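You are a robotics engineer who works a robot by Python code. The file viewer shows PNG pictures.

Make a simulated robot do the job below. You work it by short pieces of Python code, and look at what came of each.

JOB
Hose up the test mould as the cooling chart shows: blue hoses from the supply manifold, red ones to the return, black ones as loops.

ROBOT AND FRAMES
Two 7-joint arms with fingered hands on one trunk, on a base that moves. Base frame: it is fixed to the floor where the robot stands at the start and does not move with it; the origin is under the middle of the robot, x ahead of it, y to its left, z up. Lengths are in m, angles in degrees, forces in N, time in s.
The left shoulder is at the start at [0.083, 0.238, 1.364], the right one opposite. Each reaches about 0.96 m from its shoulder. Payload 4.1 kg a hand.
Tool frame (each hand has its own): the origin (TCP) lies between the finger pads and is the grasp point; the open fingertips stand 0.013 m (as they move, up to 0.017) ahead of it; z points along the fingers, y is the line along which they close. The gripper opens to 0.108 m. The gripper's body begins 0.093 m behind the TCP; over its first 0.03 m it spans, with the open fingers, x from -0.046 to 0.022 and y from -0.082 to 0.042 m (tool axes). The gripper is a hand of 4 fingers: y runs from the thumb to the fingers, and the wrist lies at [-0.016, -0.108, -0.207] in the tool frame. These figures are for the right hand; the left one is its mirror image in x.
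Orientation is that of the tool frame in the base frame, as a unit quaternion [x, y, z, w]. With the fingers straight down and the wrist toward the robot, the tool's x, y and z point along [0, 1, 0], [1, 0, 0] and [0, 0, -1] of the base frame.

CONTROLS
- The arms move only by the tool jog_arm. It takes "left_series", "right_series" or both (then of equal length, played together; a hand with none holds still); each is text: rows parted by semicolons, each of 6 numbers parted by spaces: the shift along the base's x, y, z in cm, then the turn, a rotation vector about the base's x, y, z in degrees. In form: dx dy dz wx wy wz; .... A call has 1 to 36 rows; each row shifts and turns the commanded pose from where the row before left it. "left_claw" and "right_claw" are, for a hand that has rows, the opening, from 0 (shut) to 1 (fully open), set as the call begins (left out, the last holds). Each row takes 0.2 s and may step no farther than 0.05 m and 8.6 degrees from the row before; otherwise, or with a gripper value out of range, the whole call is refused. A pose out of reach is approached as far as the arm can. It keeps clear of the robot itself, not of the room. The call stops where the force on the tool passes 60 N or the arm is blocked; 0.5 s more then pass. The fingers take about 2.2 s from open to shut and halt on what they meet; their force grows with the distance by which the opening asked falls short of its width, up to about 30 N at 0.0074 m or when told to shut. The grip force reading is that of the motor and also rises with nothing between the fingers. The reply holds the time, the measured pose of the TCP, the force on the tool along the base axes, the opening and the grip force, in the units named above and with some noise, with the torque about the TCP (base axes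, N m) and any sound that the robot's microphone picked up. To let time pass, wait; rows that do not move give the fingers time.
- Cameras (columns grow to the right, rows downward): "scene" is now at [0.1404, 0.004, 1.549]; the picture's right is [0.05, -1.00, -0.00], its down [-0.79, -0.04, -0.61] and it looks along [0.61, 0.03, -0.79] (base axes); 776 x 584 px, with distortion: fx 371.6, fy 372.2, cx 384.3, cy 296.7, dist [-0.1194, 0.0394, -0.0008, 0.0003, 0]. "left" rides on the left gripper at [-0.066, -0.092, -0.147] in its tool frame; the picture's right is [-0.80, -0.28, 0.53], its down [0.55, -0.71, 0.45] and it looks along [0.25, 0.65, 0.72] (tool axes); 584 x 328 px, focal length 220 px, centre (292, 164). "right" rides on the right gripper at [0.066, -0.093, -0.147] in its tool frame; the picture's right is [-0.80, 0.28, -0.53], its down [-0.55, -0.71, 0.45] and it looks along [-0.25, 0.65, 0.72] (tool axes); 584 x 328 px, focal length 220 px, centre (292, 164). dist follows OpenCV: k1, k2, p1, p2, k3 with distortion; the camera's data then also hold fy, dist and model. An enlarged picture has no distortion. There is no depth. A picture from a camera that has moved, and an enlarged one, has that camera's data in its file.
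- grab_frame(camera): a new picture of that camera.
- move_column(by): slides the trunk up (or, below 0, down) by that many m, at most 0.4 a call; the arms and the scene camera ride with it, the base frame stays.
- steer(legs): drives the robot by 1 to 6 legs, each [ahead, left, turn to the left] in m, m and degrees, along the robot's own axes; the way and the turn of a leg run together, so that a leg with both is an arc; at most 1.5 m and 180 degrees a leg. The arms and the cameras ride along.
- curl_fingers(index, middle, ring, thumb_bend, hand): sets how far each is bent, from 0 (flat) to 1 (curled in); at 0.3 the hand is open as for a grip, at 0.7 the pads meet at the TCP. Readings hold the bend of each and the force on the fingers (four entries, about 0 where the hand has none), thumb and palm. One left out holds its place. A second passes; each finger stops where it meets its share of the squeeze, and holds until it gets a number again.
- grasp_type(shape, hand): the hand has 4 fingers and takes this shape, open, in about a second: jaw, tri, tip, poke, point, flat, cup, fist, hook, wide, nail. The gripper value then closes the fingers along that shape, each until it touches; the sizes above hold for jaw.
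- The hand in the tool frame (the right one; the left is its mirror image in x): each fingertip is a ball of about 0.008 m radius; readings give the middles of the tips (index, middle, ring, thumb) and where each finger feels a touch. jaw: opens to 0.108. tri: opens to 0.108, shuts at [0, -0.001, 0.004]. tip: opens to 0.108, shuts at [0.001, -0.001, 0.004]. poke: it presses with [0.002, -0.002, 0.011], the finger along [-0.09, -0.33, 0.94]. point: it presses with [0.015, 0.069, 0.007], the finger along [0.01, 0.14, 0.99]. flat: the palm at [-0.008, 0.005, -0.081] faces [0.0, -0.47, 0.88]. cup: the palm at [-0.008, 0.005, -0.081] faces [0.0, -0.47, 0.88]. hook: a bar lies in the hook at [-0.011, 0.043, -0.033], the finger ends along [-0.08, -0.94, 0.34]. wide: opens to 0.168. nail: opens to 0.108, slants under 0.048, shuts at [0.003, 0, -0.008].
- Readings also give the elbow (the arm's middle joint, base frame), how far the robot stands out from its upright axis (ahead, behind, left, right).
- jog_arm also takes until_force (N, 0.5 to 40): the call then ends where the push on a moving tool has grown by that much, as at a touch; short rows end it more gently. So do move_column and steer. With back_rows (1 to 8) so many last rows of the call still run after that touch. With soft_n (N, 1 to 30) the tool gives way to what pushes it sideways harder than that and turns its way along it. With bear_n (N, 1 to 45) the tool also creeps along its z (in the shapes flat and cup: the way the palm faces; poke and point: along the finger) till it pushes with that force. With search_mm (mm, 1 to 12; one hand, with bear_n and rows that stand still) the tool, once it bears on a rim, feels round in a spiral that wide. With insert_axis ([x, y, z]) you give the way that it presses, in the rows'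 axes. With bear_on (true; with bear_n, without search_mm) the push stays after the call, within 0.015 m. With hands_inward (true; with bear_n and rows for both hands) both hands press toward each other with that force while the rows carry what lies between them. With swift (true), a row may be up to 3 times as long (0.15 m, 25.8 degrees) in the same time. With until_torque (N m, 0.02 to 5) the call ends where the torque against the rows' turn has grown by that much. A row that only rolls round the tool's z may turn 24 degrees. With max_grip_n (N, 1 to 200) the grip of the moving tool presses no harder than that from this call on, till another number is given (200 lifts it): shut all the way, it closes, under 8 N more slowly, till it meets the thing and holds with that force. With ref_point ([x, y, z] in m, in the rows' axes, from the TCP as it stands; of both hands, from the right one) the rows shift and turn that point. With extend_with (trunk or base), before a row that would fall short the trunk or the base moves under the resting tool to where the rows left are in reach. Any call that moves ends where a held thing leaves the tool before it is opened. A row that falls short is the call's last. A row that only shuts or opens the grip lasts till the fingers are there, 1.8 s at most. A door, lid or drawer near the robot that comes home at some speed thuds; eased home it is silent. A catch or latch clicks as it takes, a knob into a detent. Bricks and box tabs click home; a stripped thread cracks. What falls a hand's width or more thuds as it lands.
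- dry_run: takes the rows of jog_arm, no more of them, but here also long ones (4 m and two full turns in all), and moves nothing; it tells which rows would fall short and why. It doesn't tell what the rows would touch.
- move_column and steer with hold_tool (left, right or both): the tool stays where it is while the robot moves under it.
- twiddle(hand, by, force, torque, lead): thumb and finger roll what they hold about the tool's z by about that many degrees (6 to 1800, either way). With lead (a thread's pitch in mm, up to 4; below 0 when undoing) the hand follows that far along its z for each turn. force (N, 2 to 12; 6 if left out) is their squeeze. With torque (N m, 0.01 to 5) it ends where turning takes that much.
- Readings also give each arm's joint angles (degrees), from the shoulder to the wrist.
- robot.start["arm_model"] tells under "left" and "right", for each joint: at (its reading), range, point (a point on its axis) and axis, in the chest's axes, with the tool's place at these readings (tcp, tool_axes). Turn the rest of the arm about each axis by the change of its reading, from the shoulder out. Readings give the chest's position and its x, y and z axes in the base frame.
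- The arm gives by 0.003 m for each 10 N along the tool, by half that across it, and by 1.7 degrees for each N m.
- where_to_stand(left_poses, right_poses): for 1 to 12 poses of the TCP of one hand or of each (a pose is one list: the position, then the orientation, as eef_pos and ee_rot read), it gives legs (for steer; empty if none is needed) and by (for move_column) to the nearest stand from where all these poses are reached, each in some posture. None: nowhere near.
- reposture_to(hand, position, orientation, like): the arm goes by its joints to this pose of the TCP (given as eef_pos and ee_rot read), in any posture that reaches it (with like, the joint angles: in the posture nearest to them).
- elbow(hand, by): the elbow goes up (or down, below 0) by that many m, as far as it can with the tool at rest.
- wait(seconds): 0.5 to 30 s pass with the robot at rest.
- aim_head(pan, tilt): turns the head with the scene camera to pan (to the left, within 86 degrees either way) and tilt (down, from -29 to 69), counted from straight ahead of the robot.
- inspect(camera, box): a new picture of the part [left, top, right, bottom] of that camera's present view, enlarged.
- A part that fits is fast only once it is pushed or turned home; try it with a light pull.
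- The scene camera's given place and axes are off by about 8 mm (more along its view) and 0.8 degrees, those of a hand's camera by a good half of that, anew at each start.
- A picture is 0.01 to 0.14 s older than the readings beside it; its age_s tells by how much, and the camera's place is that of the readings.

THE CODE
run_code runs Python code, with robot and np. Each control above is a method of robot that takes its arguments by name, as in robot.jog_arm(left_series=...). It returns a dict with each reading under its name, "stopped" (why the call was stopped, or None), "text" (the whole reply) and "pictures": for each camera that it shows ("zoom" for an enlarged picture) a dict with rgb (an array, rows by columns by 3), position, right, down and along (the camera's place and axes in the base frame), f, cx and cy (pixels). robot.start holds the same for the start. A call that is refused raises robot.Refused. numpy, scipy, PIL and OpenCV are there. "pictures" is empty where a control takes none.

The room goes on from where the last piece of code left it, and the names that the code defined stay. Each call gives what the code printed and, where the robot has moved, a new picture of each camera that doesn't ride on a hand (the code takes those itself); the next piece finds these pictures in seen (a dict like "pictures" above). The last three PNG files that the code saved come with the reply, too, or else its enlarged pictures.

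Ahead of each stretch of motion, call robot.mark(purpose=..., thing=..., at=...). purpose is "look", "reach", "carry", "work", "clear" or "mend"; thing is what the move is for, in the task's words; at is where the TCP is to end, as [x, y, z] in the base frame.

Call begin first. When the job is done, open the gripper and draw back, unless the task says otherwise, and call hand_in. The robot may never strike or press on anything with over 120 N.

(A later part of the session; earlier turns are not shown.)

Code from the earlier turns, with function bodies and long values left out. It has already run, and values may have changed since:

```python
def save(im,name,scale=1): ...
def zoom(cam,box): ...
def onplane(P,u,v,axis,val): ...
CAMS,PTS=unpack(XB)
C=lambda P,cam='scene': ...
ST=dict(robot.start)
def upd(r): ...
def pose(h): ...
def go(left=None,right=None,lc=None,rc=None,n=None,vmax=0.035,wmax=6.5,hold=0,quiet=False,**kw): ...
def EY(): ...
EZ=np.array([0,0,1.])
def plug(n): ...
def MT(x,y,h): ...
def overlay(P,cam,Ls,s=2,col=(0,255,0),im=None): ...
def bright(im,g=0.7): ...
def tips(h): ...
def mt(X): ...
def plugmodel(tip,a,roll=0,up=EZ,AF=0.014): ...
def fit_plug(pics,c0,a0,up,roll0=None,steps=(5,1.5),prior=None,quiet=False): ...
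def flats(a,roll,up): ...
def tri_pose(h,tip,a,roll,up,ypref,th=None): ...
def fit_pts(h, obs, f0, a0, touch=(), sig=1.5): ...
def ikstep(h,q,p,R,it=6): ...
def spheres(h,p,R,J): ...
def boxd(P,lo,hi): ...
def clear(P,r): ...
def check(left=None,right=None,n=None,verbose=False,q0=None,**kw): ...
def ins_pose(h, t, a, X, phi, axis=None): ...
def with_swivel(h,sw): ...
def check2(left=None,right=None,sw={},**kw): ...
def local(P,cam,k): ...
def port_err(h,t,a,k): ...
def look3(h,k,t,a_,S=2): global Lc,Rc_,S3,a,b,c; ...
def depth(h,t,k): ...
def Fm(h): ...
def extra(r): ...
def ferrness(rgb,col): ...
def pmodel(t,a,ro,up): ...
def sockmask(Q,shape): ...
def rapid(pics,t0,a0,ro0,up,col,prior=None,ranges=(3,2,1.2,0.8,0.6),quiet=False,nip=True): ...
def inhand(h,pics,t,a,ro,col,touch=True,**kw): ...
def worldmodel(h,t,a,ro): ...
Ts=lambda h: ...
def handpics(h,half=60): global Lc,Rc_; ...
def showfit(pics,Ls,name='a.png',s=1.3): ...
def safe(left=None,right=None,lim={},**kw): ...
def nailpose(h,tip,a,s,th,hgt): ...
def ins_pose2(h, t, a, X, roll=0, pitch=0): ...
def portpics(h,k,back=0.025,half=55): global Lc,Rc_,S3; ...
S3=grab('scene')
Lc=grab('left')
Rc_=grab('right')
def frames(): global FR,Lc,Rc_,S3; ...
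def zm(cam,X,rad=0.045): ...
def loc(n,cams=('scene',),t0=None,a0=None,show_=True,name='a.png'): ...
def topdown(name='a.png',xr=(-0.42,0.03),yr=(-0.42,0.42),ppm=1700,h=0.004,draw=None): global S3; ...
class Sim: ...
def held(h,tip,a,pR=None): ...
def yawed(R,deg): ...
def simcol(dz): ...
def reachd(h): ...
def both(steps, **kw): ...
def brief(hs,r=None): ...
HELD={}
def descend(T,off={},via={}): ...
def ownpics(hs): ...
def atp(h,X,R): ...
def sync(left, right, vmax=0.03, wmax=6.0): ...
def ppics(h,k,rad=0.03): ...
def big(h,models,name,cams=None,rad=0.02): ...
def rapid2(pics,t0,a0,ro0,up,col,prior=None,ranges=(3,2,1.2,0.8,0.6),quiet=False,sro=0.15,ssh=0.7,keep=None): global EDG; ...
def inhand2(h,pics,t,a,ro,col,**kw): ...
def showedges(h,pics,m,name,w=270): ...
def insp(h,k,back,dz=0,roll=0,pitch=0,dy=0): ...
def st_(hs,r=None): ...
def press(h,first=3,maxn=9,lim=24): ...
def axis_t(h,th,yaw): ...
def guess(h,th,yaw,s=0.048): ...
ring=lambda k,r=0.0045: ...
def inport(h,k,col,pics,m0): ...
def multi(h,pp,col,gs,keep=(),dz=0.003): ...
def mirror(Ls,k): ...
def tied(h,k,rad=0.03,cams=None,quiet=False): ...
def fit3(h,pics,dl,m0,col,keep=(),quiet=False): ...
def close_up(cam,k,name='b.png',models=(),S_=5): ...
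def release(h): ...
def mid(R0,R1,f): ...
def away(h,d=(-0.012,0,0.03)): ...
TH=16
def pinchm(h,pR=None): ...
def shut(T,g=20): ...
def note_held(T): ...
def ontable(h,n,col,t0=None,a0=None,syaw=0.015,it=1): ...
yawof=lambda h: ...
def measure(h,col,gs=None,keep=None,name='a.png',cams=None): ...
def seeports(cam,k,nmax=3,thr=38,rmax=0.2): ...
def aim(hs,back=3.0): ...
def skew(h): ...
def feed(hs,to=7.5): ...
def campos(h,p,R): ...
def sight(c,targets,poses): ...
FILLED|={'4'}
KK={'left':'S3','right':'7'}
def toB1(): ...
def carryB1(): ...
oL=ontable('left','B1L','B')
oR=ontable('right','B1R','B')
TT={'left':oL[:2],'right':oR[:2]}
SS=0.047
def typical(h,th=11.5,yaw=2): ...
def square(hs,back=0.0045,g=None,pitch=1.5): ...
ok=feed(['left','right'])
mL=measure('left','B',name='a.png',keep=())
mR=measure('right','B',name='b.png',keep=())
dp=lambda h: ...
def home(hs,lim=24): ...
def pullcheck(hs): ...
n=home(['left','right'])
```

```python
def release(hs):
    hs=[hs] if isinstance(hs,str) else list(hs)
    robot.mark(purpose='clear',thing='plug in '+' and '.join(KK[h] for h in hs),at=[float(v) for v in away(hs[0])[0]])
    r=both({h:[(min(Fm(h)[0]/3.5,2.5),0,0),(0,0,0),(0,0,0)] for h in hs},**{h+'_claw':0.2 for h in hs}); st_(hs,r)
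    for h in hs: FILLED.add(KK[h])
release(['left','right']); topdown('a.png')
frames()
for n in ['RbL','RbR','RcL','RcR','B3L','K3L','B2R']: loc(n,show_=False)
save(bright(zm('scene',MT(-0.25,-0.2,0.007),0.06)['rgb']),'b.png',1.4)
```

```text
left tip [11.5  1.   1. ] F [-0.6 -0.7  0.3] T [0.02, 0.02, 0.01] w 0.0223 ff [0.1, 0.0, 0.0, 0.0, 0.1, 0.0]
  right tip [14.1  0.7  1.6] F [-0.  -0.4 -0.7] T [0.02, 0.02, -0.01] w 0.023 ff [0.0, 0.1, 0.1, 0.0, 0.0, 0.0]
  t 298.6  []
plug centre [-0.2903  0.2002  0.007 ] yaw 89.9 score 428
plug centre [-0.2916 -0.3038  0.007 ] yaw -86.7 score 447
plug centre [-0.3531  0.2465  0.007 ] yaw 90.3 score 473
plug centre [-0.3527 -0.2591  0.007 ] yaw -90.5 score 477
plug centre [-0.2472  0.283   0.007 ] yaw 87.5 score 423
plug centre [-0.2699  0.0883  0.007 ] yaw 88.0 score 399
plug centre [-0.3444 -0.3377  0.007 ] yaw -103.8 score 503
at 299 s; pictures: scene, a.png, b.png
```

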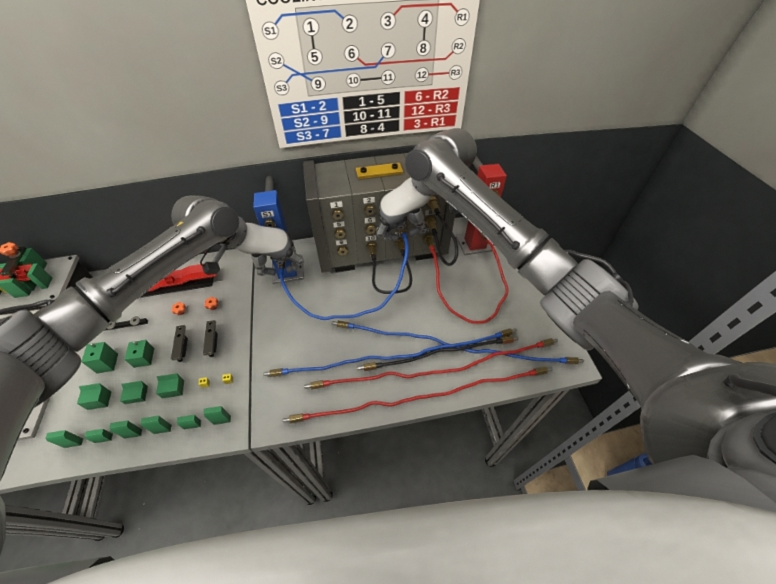

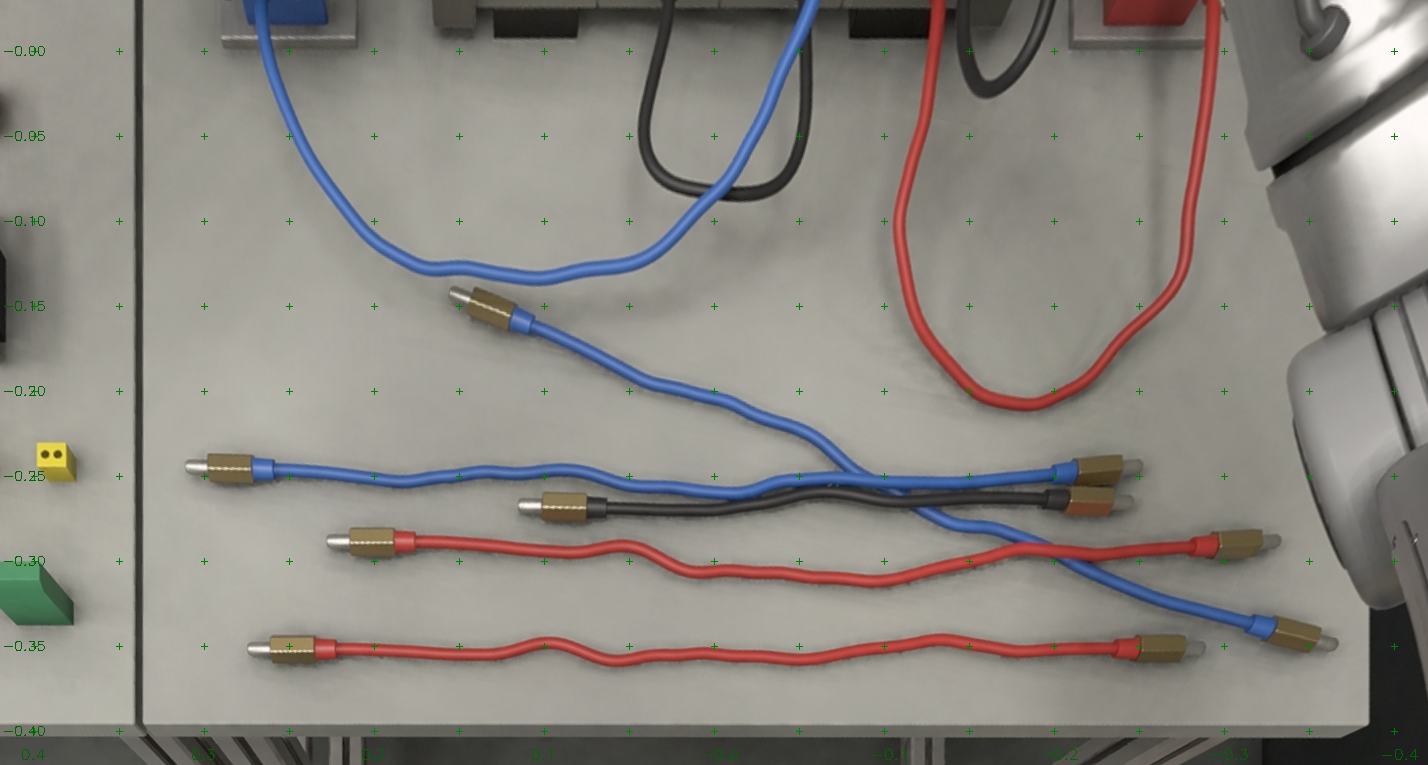

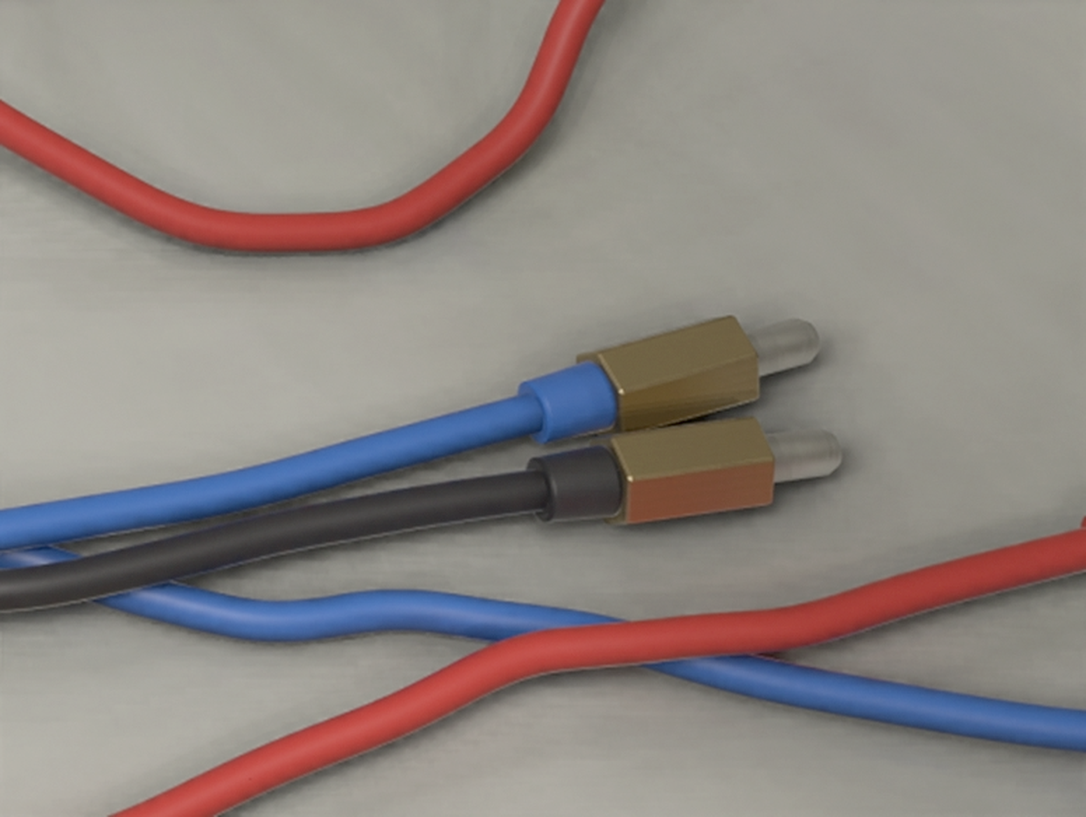

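```python
tL,aL=plug('RbL'); tR,aR=plug('RbR')
hl=nailpose('left',tL,aL,SS,TH,0.026); hr=nailpose('right',tR,aR,SS,TH,0.026)
gl=nailpose('left',tL,aL,SS,TH,0.009); gr=nailpose('right',tR,aR,SS,TH,0.009)
HELD['left']=typical('left',10.5,4.5); HELD['right']=typical('right',10.5,4.5); KK={'left':'6','right':'R2'}; ROLL={'left':0,'right':0}
def toRb():
    a,b=pose('left')[1],pose('right')[1]; hL=pinchm('left')[2]; hR=pinchm('right')[2]
    L=[atp('left',MT(-0.12,0.25,max(hL,0.12)),mid(a,hl[1],0.12)),atp('left',MT(-0.22,0.215,0.11),mid(a,hl[1],0.6)),(hl[0]+EZ*0.03,hl[1]),(*hl,0.015)]
    Rr=[atp('right',MT(-0.14,-0.03,max(hR,0.18)),mid(b,hr[1],0.12)),atp('right',MT(-0.25,-0.16,0.14),mid(b,hr[1],0.7)),(hr[0]+EZ*0.03,hr[1]),(*hr,0.015)]
    return sync(L,Rr,vmax=0.035)
def carryRb():
    Rl=pose('left')[1]; Rr_=pose('right')[1]; a=pinchm('left'); b=pinchm('right')
    L=[atp('left',MT(a[0]+0.003,a[1]-0.004,0.075),Rl),atp('left',MT(-0.25,0.145,0.17),yawed(Rl,-18)),atp('left',MT(-0.16,0.07,0.20),yawed(Rl,-55)),insp('left','6',0.04,0.025),(*insp('left','6',0.014,0.002),0.018),(*insp('left','6',0.010),0.005)]
    Rr=[atp('right',MT(b[0]+0.003,b[1]+0.004,0.075),Rr_),atp('right',MT(-0.25,-0.265,0.17),yawed(Rr_,8)),atp('right',MT(-0.14,-0.25,0.195),yawed(Rr_,40)),insp('right','R2',0.03,0.025),(*insp('right','R2',0.014,0.002),0.018),(*insp('right','R2',0.010),0.005)]
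    return sync(L,Rr)
print(ST['trunk travel left (down, up)'],reachd('left'),reachd('right'))
for dz,sw in ((0,None),(0.06,None),(0.06,0)):
  print('----',dz,sw)
  with Sim() as s:
    s.go([away('left',(-0.012,0,0.004 if dz else 0.03))],[away('right',(-0.012,0,0.004 if dz else 0.03))]); simcol(dz)
    s.go(*toRb()); s.go([gl],[gr]); print(reachd('left'),reachd('right'))
    if sw is not None: s.sw('right',sw)
    s.go(*carryRb()); print(reachd('left'),reachd('right'))
```

```text
[-0.867, 0.073] (0.655, 75) (0.648, 47)
---- 0 None
4 rows; near: {'l mould': (47, 0, 8), 'l manif': (-3, 0, 10), 'r mould': (-2, 0, 8)} ik err {'left': np.float64(0.1), 'right': np.float64(0.1)} joint margin {'left': (56, np.int64(4)), 'right': (29, np.int64(6))} TCP gap max 0.291
   left end q [ 49.  42. -51.  88.  81. -57. -46.] elbow [0.366 0.624 1.2  ]
   right end q [ 47.  26. -29.  87.  60. -86. -49.] elbow [ 0.378 -0.161  1.152]
22 rows; near: {'l table': (7, 21, 11), 'l manif': (20, 0, 10), 'r table': (7, 21, 11), 'r mould': (25, 0, 8)} ik err {'left': np.float64(0.1), 'right': np.float64(0.1)} joint margin {'left': (9, np.int64(6)), 'right': (10, np.int64(4))} TCP gap max 0.471
   left end q [  14.   14.  -64.  110.  -24. -102.   61.] elbow [0.178 0.495 0.997]
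   right end q [-12.  25.  -9. 120.   1. -67.   9.] elbow [ 0.016 -0.202  1.012]
2 rows; near: {'l table': (-9, 1, 11), 'r table': (-9, 1, 11)} ik err {'left': np.float64(0.1), 'right': np.float64(0.1)} joint margin {'left': (14, np.int64(6)), 'right': (25, np.int64(4))} TCP gap max 0.471
   left end q [ 14.  15. -64. 108. -24. -99.  63.] elbow [0.174 0.497 0.997]
   right end q [-12.  24.  -9. 117.  -0. -64.   9.] elbow [ 0.013 -0.197  1.01 ]
(0.495, 26) (0.486, 33)
26 rows; near: {'l table': (4, 0, 11), 'l mould': (19, 25, 10), 'r table': (4, 0, 11), 'r manif': (17, 25, 10), 'r shelf': (-4, 18, 22)} ik err {'left': np.float64(0.1), 'right': np.float64(0.1)} joint margin {'left': (3, np.int64(6)), 'right': (11, np.int64(4))} TCP gap max 0.471
   left end q [ 55.  16. -49.  79.  60. -64. -29.] elbow [0.407 0.459 1.165]
   right end q [ 41.  41. -17.  71.  82. -86. -77.] elbow [ 0.335 -0.261  1.176]
(0.665, 56) (0.67, 56)
---- 0.06 None
2 rows; near: {'l mould': (48, 0, 10), 'l manif': (1, 0, 10), 'r mould': (2, 0, 8)} ik err {'left': np.float64(0.1), 'right': np.float64(0.1)} joint margin {'left': (59, np.int64(4)), 'right': (31, np.int64(6))} TCP gap max 0.291
   left end q [ 48.  40. -52.  85.  80. -55. -48.] elbow [0.364 0.617 1.188]
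   right end q [ 45.  26. -30.  85.  59. -84. -51.] elbow [ 0.372 -0.158  1.143]
22 rows; near: {'l table': (7, 21, 11), 'l manif': (20, 0, 10), 'r table': (7, 21, 11), 'r mould': (30, 0, 8)} ik err {'left': np.float64(0.1), 'right': np.float64(0.1)} joint margin {'left': (22, np.int64(6)), 'right': (17, np.int64(4))} TCP gap max 0.471
   left end q [  6.  10. -58. 100. -31. -89.  58.] elbow [0.127 0.47  1.043]
   right end q [-12.  20.  -9. 111.  -2. -57.   7.] elbow [ 0.009 -0.176  1.062]
2 rows; near: {'l table': (-9, 1, 11), 'r table': (-9, 1, 11)} ik err {'left': np.float64(0.1), 'right': np.float64(0.1)} joint margin {'left': (27, np.int64(6)), 'right': (35, np.int64(4))} TCP gap max 0.471
   left end q [  6.  10. -59.  97. -32. -87.  60.] elbow [0.125 0.471 1.042]
   right end q [-13.  20.  -9. 108.  -3. -54.   7.] elbow [ 0.008 -0.171  1.06 ]
(0.539, 16) (0.53, 29)
26 rows; near: {'l table': (4, 0, 11), 'l mould': (19, 25, 10), 'r table': (4, 0, 11), 'r manif': (17, 25, 10), 'r shelf': (2, 18, 22)} ik err {'left': np.float64(0.1), 'right': np.float64(0.1)} joint margin {'left': (15, np.int64(6)), 'right': (17, np.int64(4))} TCP gap max 0.471
   left end q [ 52.  13. -50.  73.  58. -58. -34.] elbow [0.393 0.446 1.203]
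   right end q [ 41.  40. -21.  64.  83. -80. -83.] elbow [ 0.335 -0.251  1.226]
(0.687, 54) (0.691, 61)
---- 0.06 0
2 rows; near: {'l mould': (48, 0, 10), 'l manif': (1, 0, 10), 'r mould': (2, 0, 8)} ik err {'left': np.float64(0.1), 'right': np.float64(0.1)} joint margin {'left': (59, np.int64(4)), 'right': (31, np.int64(6))} TCP gap max 0.291
   left end q [ 48.  40. -52.  85.  80. -55. -48.] elbow [0.364 0.617 1.188]
   right end q [ 45.  26. -30.  85.  59. -84. -51.] elbow [ 0.372 -0.158  1.143]
22 rows; near: {'l table': (7, 21, 11), 'l manif': (20, 0, 10), 'r table': (7, 21, 11), 'r mould': (30, 0, 8)} ik err {'left': np.float64(0.1), 'right': np.float64(0.1)} joint margin {'left': (22, np.int64(6)), 'right': (17, np.int64(4))} TCP gap max 0.471
   left end q [  6.  10. -58. 100. -31. -89.  58.] elbow [0.127 0.47  1.043]
   right end q [-12.  20.  -9. 111.  -2. -57.   7.] elbow [ 0.009 -0.176  1.062]
2 rows; near: {'l table': (-9, 1, 11), 'r table': (-9, 1, 11)} ik err {'left': np.float64(0.1), 'right': np.float64(0.1)} joint margin {'left': (27, np.int64(6)), 'right': (35, np.int64(4))} TCP gap max 0.471
   left end q [  6.  10. -59.  97. -32. -87.  60.] elbow [0.125 0.471 1.042]
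   right end q [-13.  20.  -9. 108.  -3. -54.   7.] elbow [ 0.008 -0.171  1.06 ]
(0.539, 16) (0.53, 29)
right swivel 29 -> 0 elbow [ 0.0082 -0.1706  1.0602] [ 0.0404 -0.0381  1.0366] [ -8.  -2.  11. 108.  -1. -58. -23.]
26 rows; near: {'l table': (4, 0, 11), 'l mould': (19, 25, 10), 'r table': (4, 0, 11), 'r manif': (17, 25, 10)} ik err {'left': np.float64(0.1), 'right': np.float64(0.1)} joint margin {'left': (15, np.int64(6)), 'right': (18, np.int64(4))} TCP gap max 0.471
   left end q [ 52.  13. -50.  73.  58. -58. -34.] elbow [0.393 0.446 1.203]
   right end q [ 40.  28.   1.  62.  63. -92. -88.] elbow [ 0.343 -0.195  1.189]
(0.687, 54) (0.691, 31)
at 299 s; pictures: none, as the robot has not moved
```

```python
frames(); z=zoom('scene',[0,400,260,584]); save(bright(z['rgb'],0.5),'a.png',1.5); save(np.vstack([bright(Lc['rgb']),bright(Rc_['rgb'])]),'c.png',1.5)
Q=C(S3)
for u,v in [(0,575),(60,560),(100,545),(200,520),(330,497),(130,530)]: print((u,v),[onplane(Q,u,v,2,zz).round(2).tolist() for zz in (0,0.4)])
def simbase(dy,dx=0):
    ST['chest position']=np.array(ST['chest position'])+[dx,dy,0]
    for h in ('left','right'): ST[h+'_eef_pos']=np.array(ST[h+'_eef_pos'])+[dx,dy,0]
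with Sim() as s:
    s.go([away('left',(-0.012,0,0.004))],[away('right',(-0.012,0,0.004))]); simcol(0.06); simbase(0.055)
    s.go(*toRb()); s.go([gl],[gr]); print(reachd('left'),reachd('right'))
    s.go(*carryRb()); print(reachd('left'),reachd('right'))
```

```text
(0, 575) [[0.27, 1.57, 0.0], [0.23, 1.21, 0.4]]
(60, 560) [[0.28, 1.38, 0.0], [0.24, 1.07, 0.4]]
(100, 545) [[0.31, 1.25, 0.0], [0.26, 0.97, 0.4]]
(200, 520) [[0.36, 0.87, 0.0], [0.29, 0.7, 0.4]]
(330, 497) [[0.38, 0.37, 0.0], [0.31, 0.32, 0.4]]
(130, 530) [[0.35, 1.14, 0.0], [0.29, 0.9, 0.4]]
2 rows; near: {'l mould': (48, 0, 10), 'l manif': (1, 0, 10), 'r mould': (2, 0, 8)} ik err {'left': np.float64(0.1), 'right': np.float64(0.1)} joint margin {'left': (59, np.int64(4)), 'right': (31, np.int64(6))} TCP gap max 0.291
   left end q [ 48.  40. -52.  85.  80. -55. -48.] elbow [0.364 0.617 1.188]
   right end q [ 45.  26. -30.  85.  59. -84. -51.] elbow [ 0.372 -0.158  1.143]
23 rows; near: {'l table': (7, 22, 11), 'l manif': (16, 0, 10), 'r table': (7, 22, 11), 'r mould': (25, 0, 8)} ik err {'left': np.float64(0.1), 'right': np.float64(0.2)} joint margin {'left': (19, np.int64(6)), 'right': (18, np.int64(4))} TCP gap max 0.471
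   left end q [ 10.   5. -63.  94. -31. -92.  62.] elbow [0.15  0.487 1.045]
   right end q [-12.  21.  -1. 108.   6. -55.  -1.] elbow [ 0.011 -0.131  1.065]
2 rows; near: {'l table': (-9, 1, 11), 'r table': (-9, 1, 11)} ik err {'left': np.float64(0.1), 'right': np.float64(0.1)} joint margin {'left': (24, np.int64(6)), 'right': (37, np.int64(4))} TCP gap max 0.471
   left end q [ 10.   5. -63.  91. -31. -90.  64.] elbow [0.149 0.488 1.045]
   right end q [-12.  21.  -2. 105.   5. -52.  -1.] elbow [ 0.012 -0.126  1.063]
(0.562, 14) (0.547, 32)
26 rows; near: {'l table': (4, 0, 11), 'l mould': (19, 25, 10), 'r table': (4, 0, 11), 'r manif': (17, 25, 10), 'r shelf': (45, 18, 22)} ik err {'left': np.float64(0.1), 'right': np.float64(0.2)} joint margin {'left': (13, np.int64(6)), 'right': (20, np.int64(4))} TCP gap max 0.471
   left end q [ 55.   7. -52.  65.  57. -56. -33.] elbow [0.4   0.453 1.214]
   right end q [ 43.  41. -18.  54.  84. -83. -92.] elbow [ 0.343 -0.2    1.241]
(0.707, 54) (0.708, 63)
at 299 s; pictures: a.png, c.png
```

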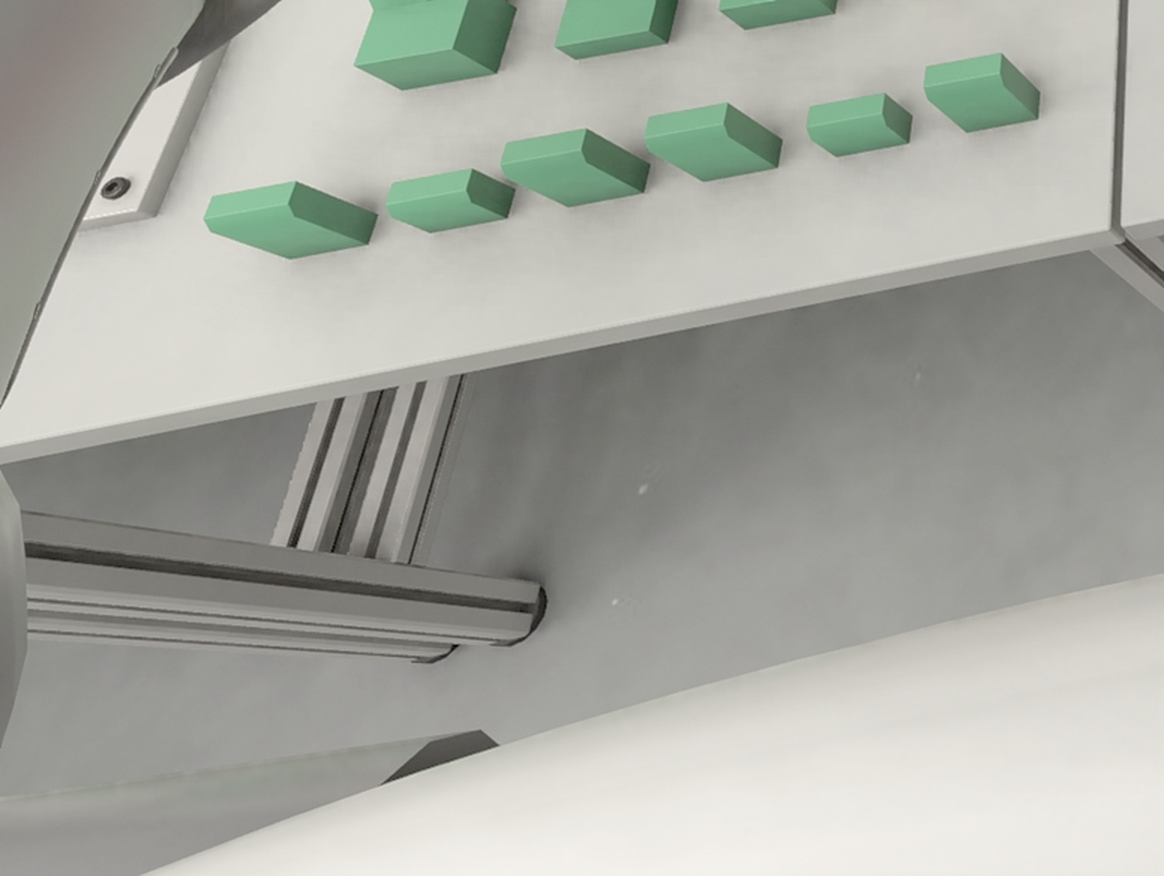

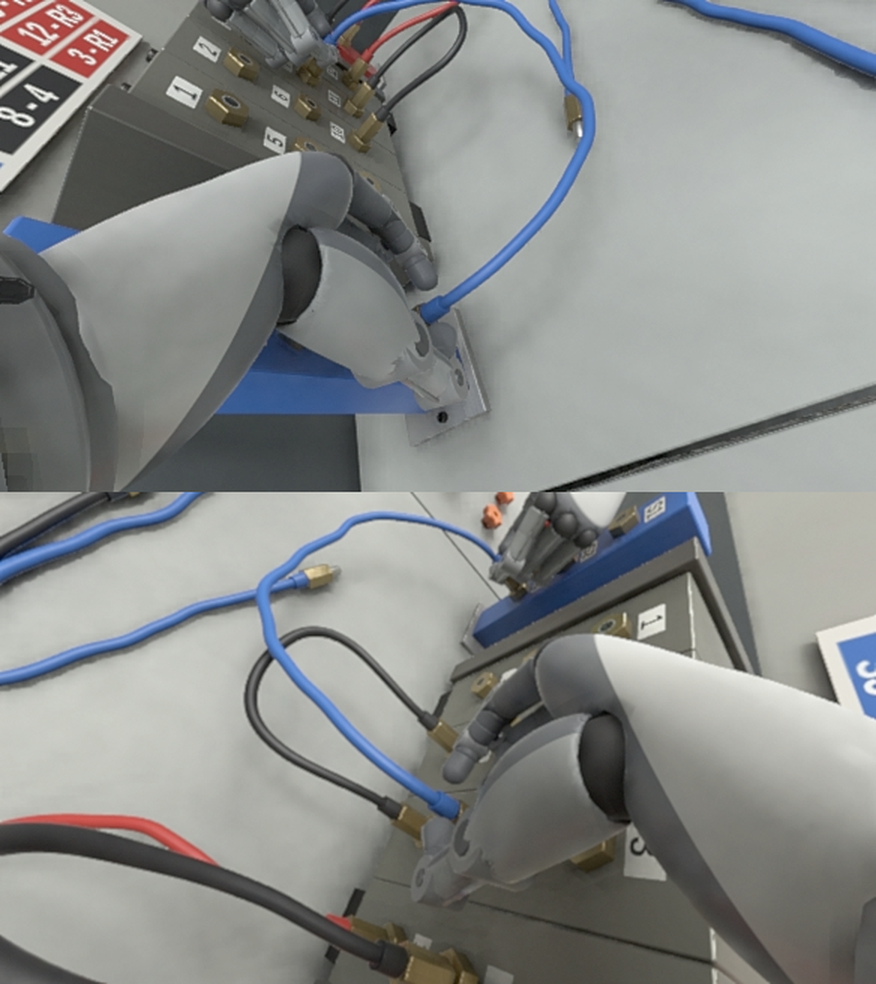

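```python
ps=robot.start['pictures']; print(ps.keys())
save(bright(ps['scene']['rgb'],0.6),'a.png',1.5)
if 'left' in ps: save(np.vstack([bright(ps['left']['rgb']),bright(ps['right']['rgb'])]),'b.png',1.5)
import os; print(sorted([f for f in os.listdir('.') if 'zoom' not in f])[:80])
```

```text
dict_keys(['scene', 'right', 'left'])
['.link', '.mark', '.new', '.shown', 'a.png', 'b.png', 'c.png', 'now.json', 'pics', 'printed.txt']
at 299 s; pictures: a.png, b.png
```

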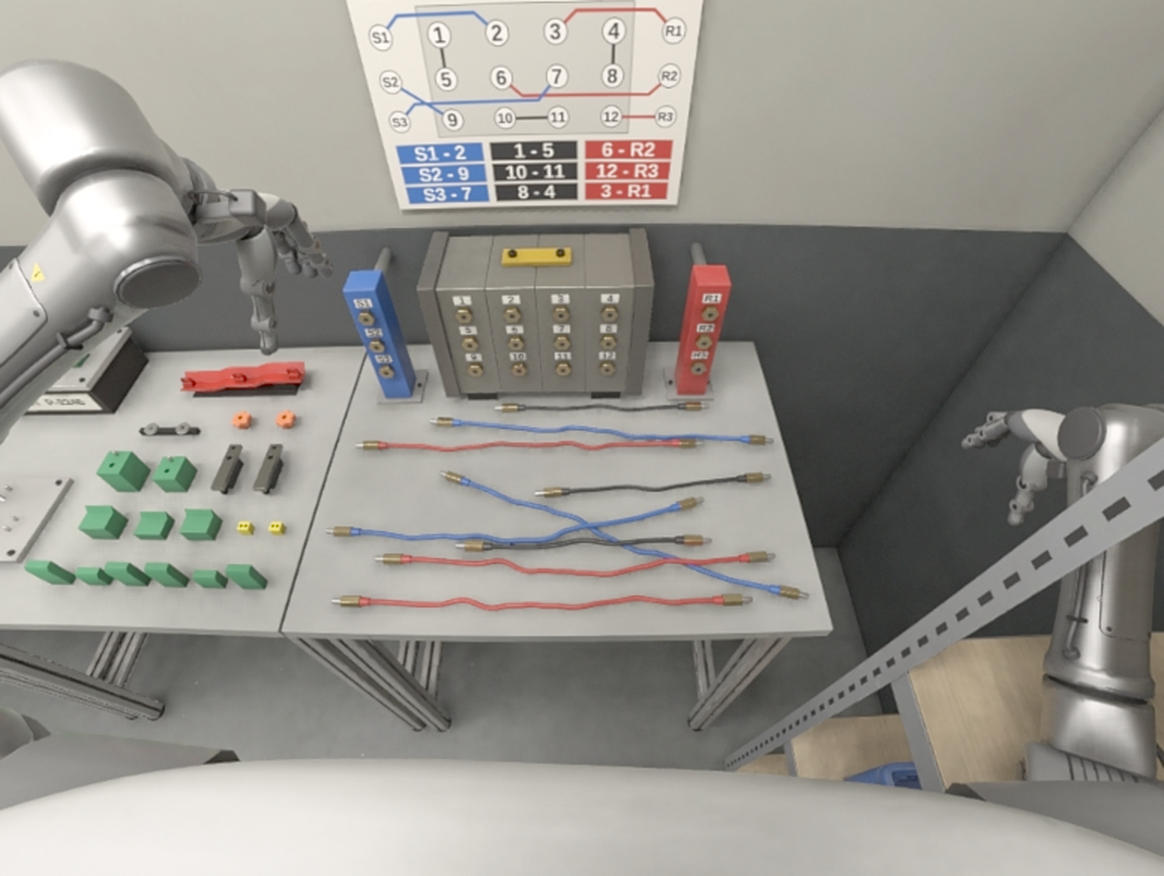

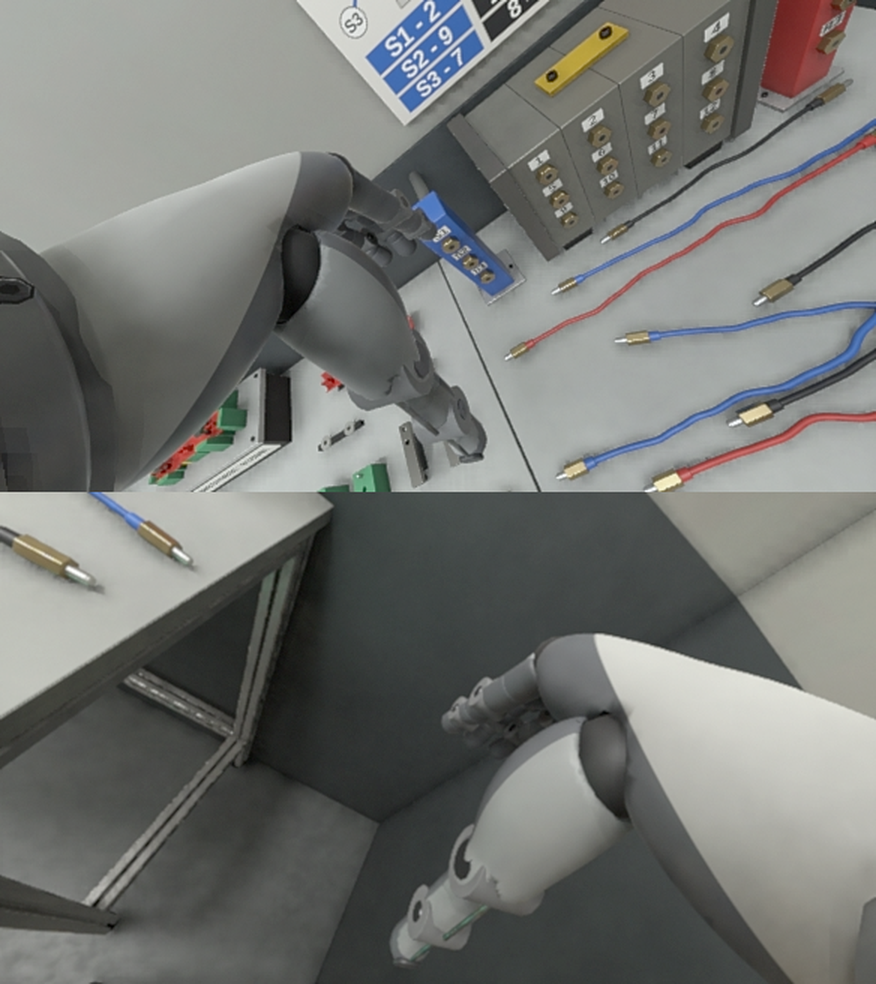

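```python
a,b=pose('left')[1],pose('right')[1]
L=[away('left',(-0.014,0,0.03)),atp('left',MT(-0.13,0.22,0.125),mid(a,hl[1],0.2)),atp('left',MT(-0.22,0.15,0.10),mid(a,hl[1],0.6))]
Rr=[away('right',(-0.014,0,0.03)),atp('right',MT(-0.16,-0.03,0.18),mid(b,hr[1],0.2)),atp('right',MT(-0.235,-0.19,0.115),mid(b,hr[1],0.75))]
L,Rr=sync(L,Rr,vmax=0.035); safe(L,Rr,lim={'mould':-5,'manif':-5})
r=go(L,Rr,quiet=True); print(r['stopped'])
robot.mark(purpose='reach',thing='red hose, both plugs',at=[float(v) for v in gr[0]])
r=upd(robot.move_column(by=0.06)); print(r['stopped'])
r=upd(robot.steer(legs=[[0,0.055,0]])); print(r['stopped'],r['robot x, y, heading'],extra(r))
frames(); print([(s[0],(s[1]*1000).round(1)) for k in ('2','R1','S1') for s in seeports('scene',k,nmax=2)])
for n in ['RbL','RbR']: loc(n,show_=False)
```

```text
16 rows; near: {'l mould': (46, 0, 8), 'l manif': (-4, 0, 10), 'r mould': (-3, 0, 8)} ik err {'left': np.float64(0.1), 'right': np.float64(0.1)} joint margin {'left': (22, np.int64(4)), 'right': (13, np.int64(4))} TCP gap max 0.347
   left end q [ 28.  24. -60. 119.   3. -87.  37.] elbow [0.271 0.548 1.053]
   right end q [  4.  31. -18. 128.  14. -83.   2.] elbow [ 0.123 -0.235  1.029]
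None
None
None [-0.0068, 0.2491, -0.3] []
[('2', array([0.1, 0.6, 0. ])), ('6', array([ 0.1,  0.7, -0. ])), ('R1', array([0.3, 0.3, 0.1])), ('R2', array([0.3, 0.4, 0. ])), ('S1', array([-0.1,  0.7, -0. ])), ('S2', array([-0. ,  0.7,  0.1]))]
plug centre [-0.2903  0.1998  0.007 ] yaw 89.7 score 430
plug centre [-0.2793 -0.3026  0.007 ] yaw -100.4 score -520
at 306 s; pictures: scene, 1237_zoom.png, 1238_zoom.png, 1239_zoom.png
```

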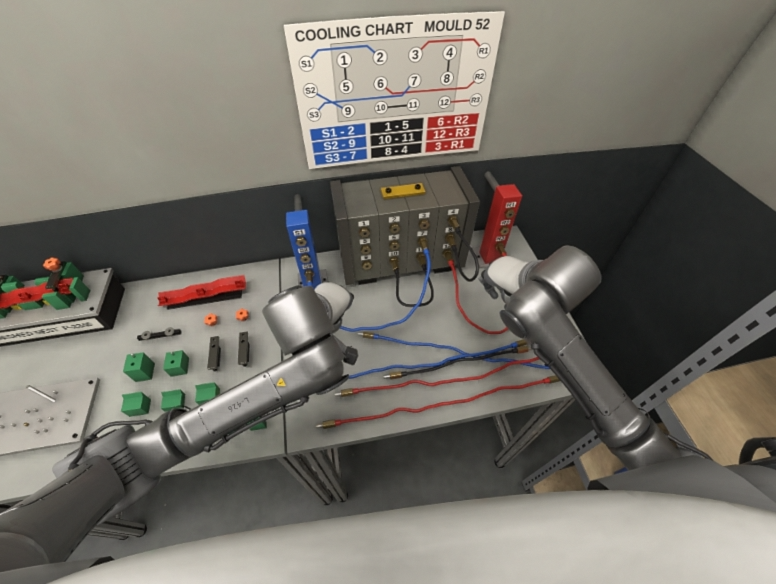

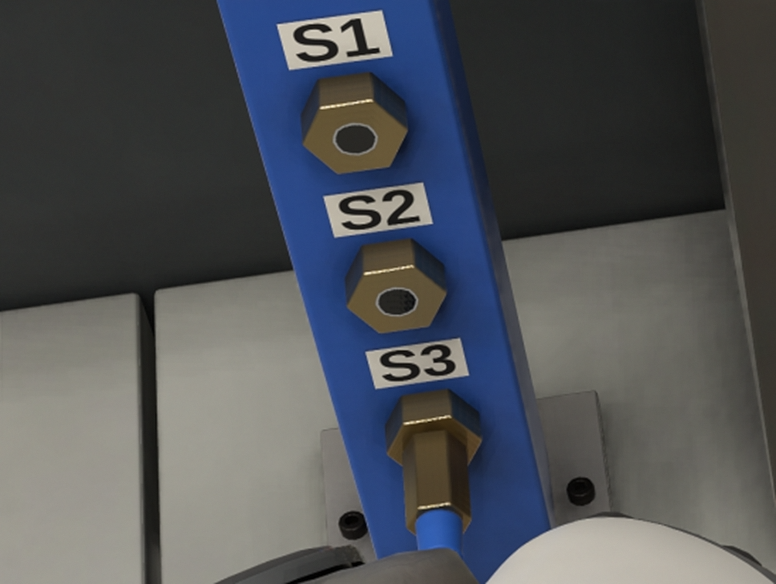

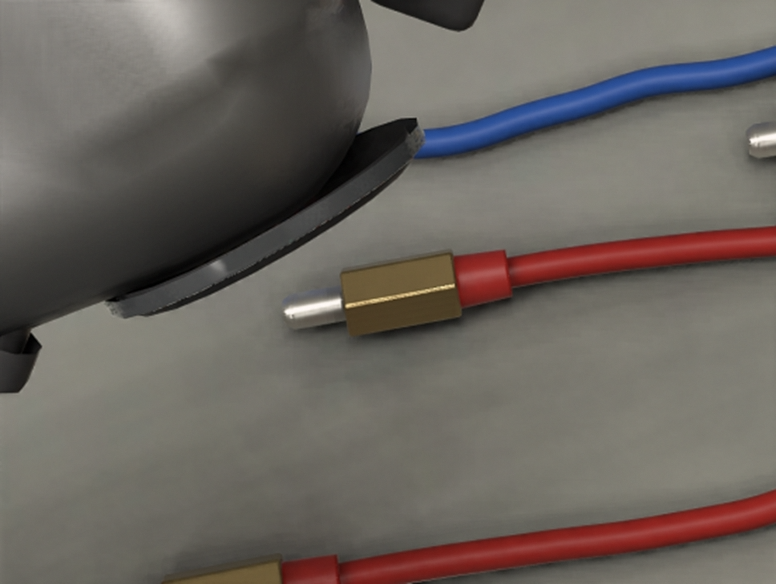

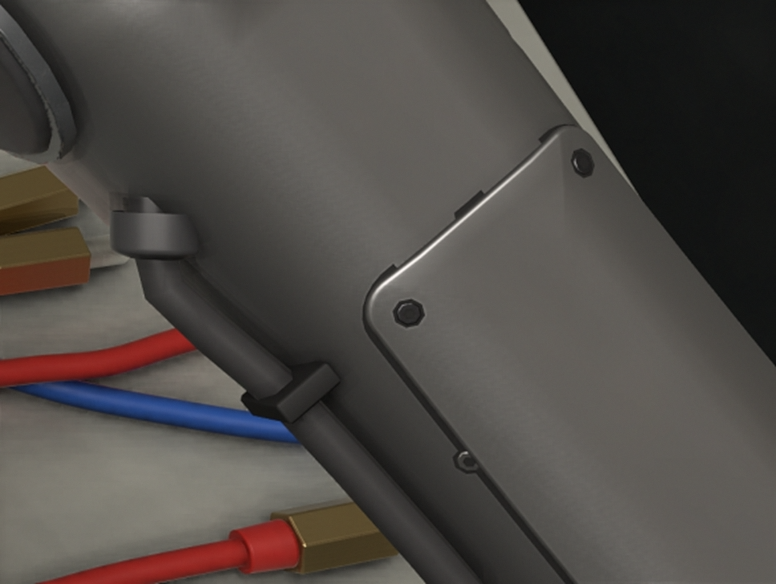

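```python
PTS['RbR.t']=tR; PTS['RbR.f']=tR-aR*0.052
L,Rr=sync([(hl[0]+EZ*0.04,hl[1]),(*hl,0.018)],[(hr[0]+EZ*0.04,hr[1]),(*hr,0.018)],vmax=0.035); safe(L,Rr)
r=go(L,Rr,lc=0.2,rc=0.2,quiet=True); brief(TT,r); print(r['right_elbow'],r['left_elbow'])
def ontable2(nl,nr,col):
    global oL,oR,TT
    frames(); oL=ontable('left',nl,col); oR=ontable('right',nr,col); TT={'left':oL[:2],'right':oR[:2]}
    save(bright(np.hstack([overlay(o[3][0][0],h,plugmodel(*o[:3]),1.4) for h,o in (('left',oL),('right',oR))]),0.6),'a.png')
ontable2('RbL','RbR','R')
```

```text
11 rows; near: {'l table': (7, 10, 11), 'r table': (7, 10, 11)} ik err {'left': np.float64(0.1), 'right': np.float64(0.1)} joint margin {'left': (15, np.int64(6)), 'right': (17, np.int64(4))} TCP gap max 0.471
   left end q [ 15.   8. -67.  95. -26. -95.  68.] elbow [0.174 0.506 1.054]
   right end q [-12.  25.  -4. 108.   5. -54.   3.] elbow [ 0.007 -0.148  1.075]
  left pinch [-290.7  180.7   26.7] h i/t 26.5 26.9 F [-0.1  0.3 -1. ] w 0.0216 ff [0.0, 0.1, 0.0, 0.0, 0.0, 0.0]
  right pinch [-295.4 -284.7   26.2] h i/t 25.8 26.5 F [ 0.1 -0.1  0.8] w 0.0221 ff [0.1, 0.0, 0.0, 0.0, 0.0, 0.0]
  t 308.5 None []
[0.0045, -0.15, 1.0746] [0.1714, 0.5072, 1.0523]
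  edges [('left', 29, 20, 0)] moved [-0.7  1.  -0.   0.   0.2 -0.1] shifts [-0.  0.] sd mm [0.2 0.3 0.2] deg [0.2 0.6]
RbL pinch pt [-291.1  181.9    7. ] yaw 89.3 roll -0  before [-290.4  180.8    7. ]
  edges [('right', 35, 23, 0)] moved [ 0.1 -2.6  0.   0.  -0.2  0.4] shifts [0. 0.] sd mm [0.2 0.2 0.2] deg [0.2 0.5]
RbR pinch pt [-292.7 -287.5    7. ] yaw -86.4 roll 3  before [-292.7 -284.9    7. ]
at 309 s; pictures: scene, a.png
```

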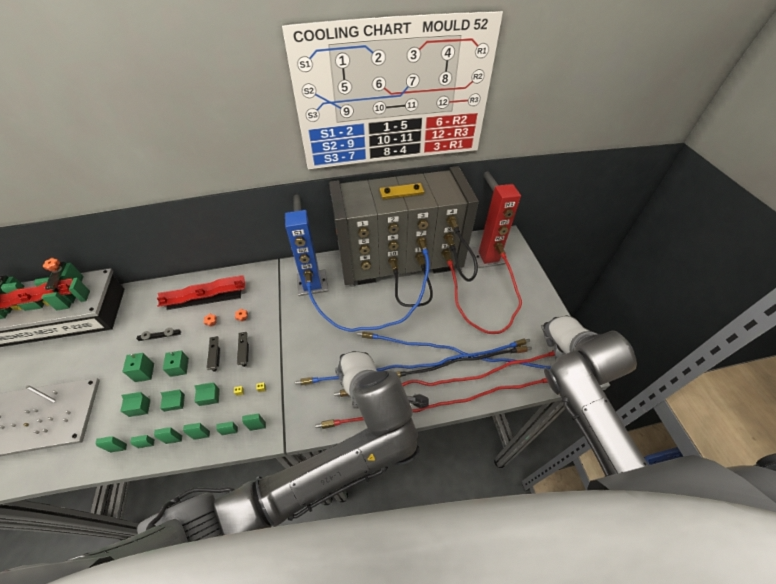

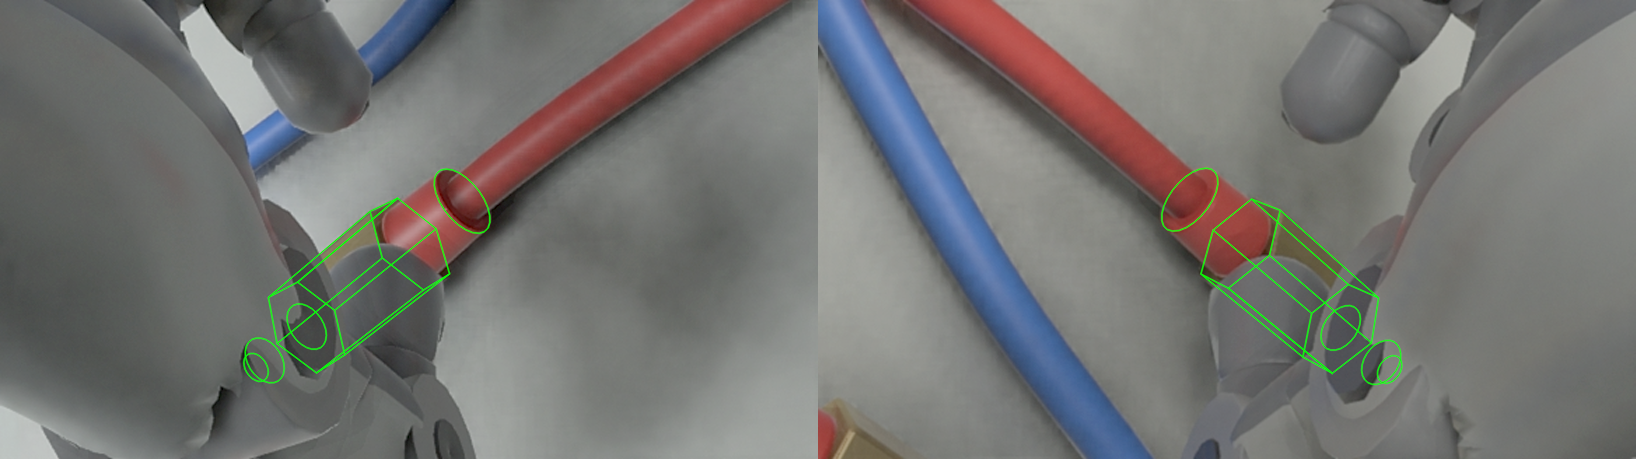

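```python
def pick(T,**kw):
    via={h:[(*nailpose(h,*T[h],SS,TH,0.021),0.004)] for h in T}; descend(T,via=via,**kw)
    if max(mt(t)[2] for h in T for t in tips(h))>0.0135: raise RuntimeError('nails stand high')
    shut(T,g=16); note_held(T)
def liftoff(T,hgt=0.03,inward=0.002):
    W={}
    for h in T:
        p,R=pose(h); a=R.apply(HELD[h][1]); a[2]=0; W[h]=[(p+EZ*0.006,R,0.005),(p+EZ*(hgt-0.008)-a*inward,R)]
    r=go(*sync(W.get('left'),W.get('right'),vmax=0.015),**{h[0]+'c':0 for h in T},quiet=True,vmax=0.015); brief(T,r); print([(ST.get(h+'_touch'),round(float(skew(h)),1)) for h in T])
    if min(ST[h+'_finger forces'][0] for h in T)<3: raise RuntimeError('lost it')
pick(TT); robot.mark(purpose='carry',thing='red hose to port 6 and R2',at=[float(v) for v in insp('right','R2',0.01)[0]]); liftoff(TT)
HELD['left']=typical('left',10.5,4.5); HELD['right']=typical('right',10.5,4.5)
save(bright(np.hstack([overlay(P,h,worldmodel(h,*HELD[h]),1.4) for P,h in ownpics(['left','right'])]),0.6),'a.png')
L,Rr=carryRb(); safe(L,Rr)
```

```text
left pinch [-290.3  181.    10.3] h i/t 10.3 10.3 F [ 0.1  0.2 -0.2] w 0.0213 ff [0.1, 0.0, 0.1, 0.0, 0.3, 0.1]
  right pinch [-289.9 -285.4    9.8] h i/t 9.4 10.2 F [-0.  -0.5  0.7] w 0.0221 ff [0.0, 0.0, 0.1, 0.0, 0.0, 0.0]
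  t 310.3 stopped in row 6 (left hand): the force on the tool changed by as much as was asked; the commanded pose now lies on the row's line, as far along as the tool got ["stopped in row 6 (left hand): the force on the tool changed by as much as was asked; the commanded pose now lies on the row's line, as far along as the tool got"]
  left pinch [-290.6  181.3    9.9] h i/t 9.9 9.9 F [-0.5  0.2  2.8] w 0.0222 ff [0.6, 0.0, 0.0, 0.0, 2.9, 0.0]
  right pinch [-291.3 -285.5    8.8] h i/t 8.4 9.1 F [ 0.4 -0.1  1.1] w 0.0221 ff [0.7, 0.1, 0.0, 0.0, 0.6, 0.0]
  t 311.0 None []
  left pinch [-289.3  180.3    9.6] h i/t 9.4 9.8 F [-0.2  0.1  0.6] w 0.0092 ff [3.7, 0.0, 0.0, 0.1, 3.8, 0.0]
  right pinch [-291.  -284.1    8.3] h i/t 8.1 8.6 F [-0.5  0.4  2.3] w 0.0078 ff [6.4, 0.0, 0.0, 0.0, 6.0, 0.1]
  t 312.1 None []
  left pinch [-290.1  180.3   10. ] h i/t 9.9 10.1 F [-0.9  0.2  2.7] w 0.0066 ff [9.5, 0.1, 0.0, 0.0, 8.6, 0.0]
  right pinch [-292.1 -281.8    8. ] h i/t 7.3 8.6 F [-0.3  0.7  2.1] w 0.0063 ff [16.1, 0.0, 0.0, 0.0, 15.3, 0.1]
  t 313.0 None []
left s 0.0476 held [ 0.0426 -0.0002  0.0076] [0.961 0.024 0.274] touch [[-0.0042, 0.005, -0.0046], None, None, [-0.0024, -0.0064, -0.0066]]
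right s 0.0516 held [-0.0454 -0.      0.0063] [-0.961  0.023  0.276] touch [[0.0053, 0.0052, -0.0074], None, None, [0.0022, -0.0057, -0.0062]]
  left pinch [-291.7  177.4   30.3] h i/t 29.9 30.6 F [ 0.2  0.5 -0.2] w 0.0046 ff [6.7, 0.0, 0.0, 0.0, 6.8, 0.0]
  right pinch [-292.1 -284.5   30.5] h i/t 29.9 31.1 F [ 0.1 -0.1 -0.7] w 0.0043 ff [7.2, 0.0, 0.1, 0.0, 7.8, 0.1]
  t 314.3 None []
[([[-0.0021, 0.0049, -0.0067], None, None, [-0.0023, -0.006, -0.0063]], 0.7), ([[0.0027, 0.0048, -0.0062], None, None, [0.0006, -0.0062, -0.0064]], 1.3)]
25 rows; near: {'l table': (24, 0, 11), 'l mould': (19, 24, 10), 'r table': (24, 0, 11), 'r manif': (17, 24, 10), 'r shelf': (37, 17, 22)} ik err {'left': np.float64(0.1), 'right': np.float64(0.2)} joint margin {'left': (12, np.int64(6)), 'right': (21, np.int64(4))} TCP gap max 0.469
   left end q [ 58.   9. -58.  65.  63. -52. -31.] elbow [0.408 0.462 1.234]
   right end q [ 45.  42. -22.  52.  87. -81. -93.] elbow [ 0.346 -0.201  1.252]
at 314 s; pictures: scene, a.png
```

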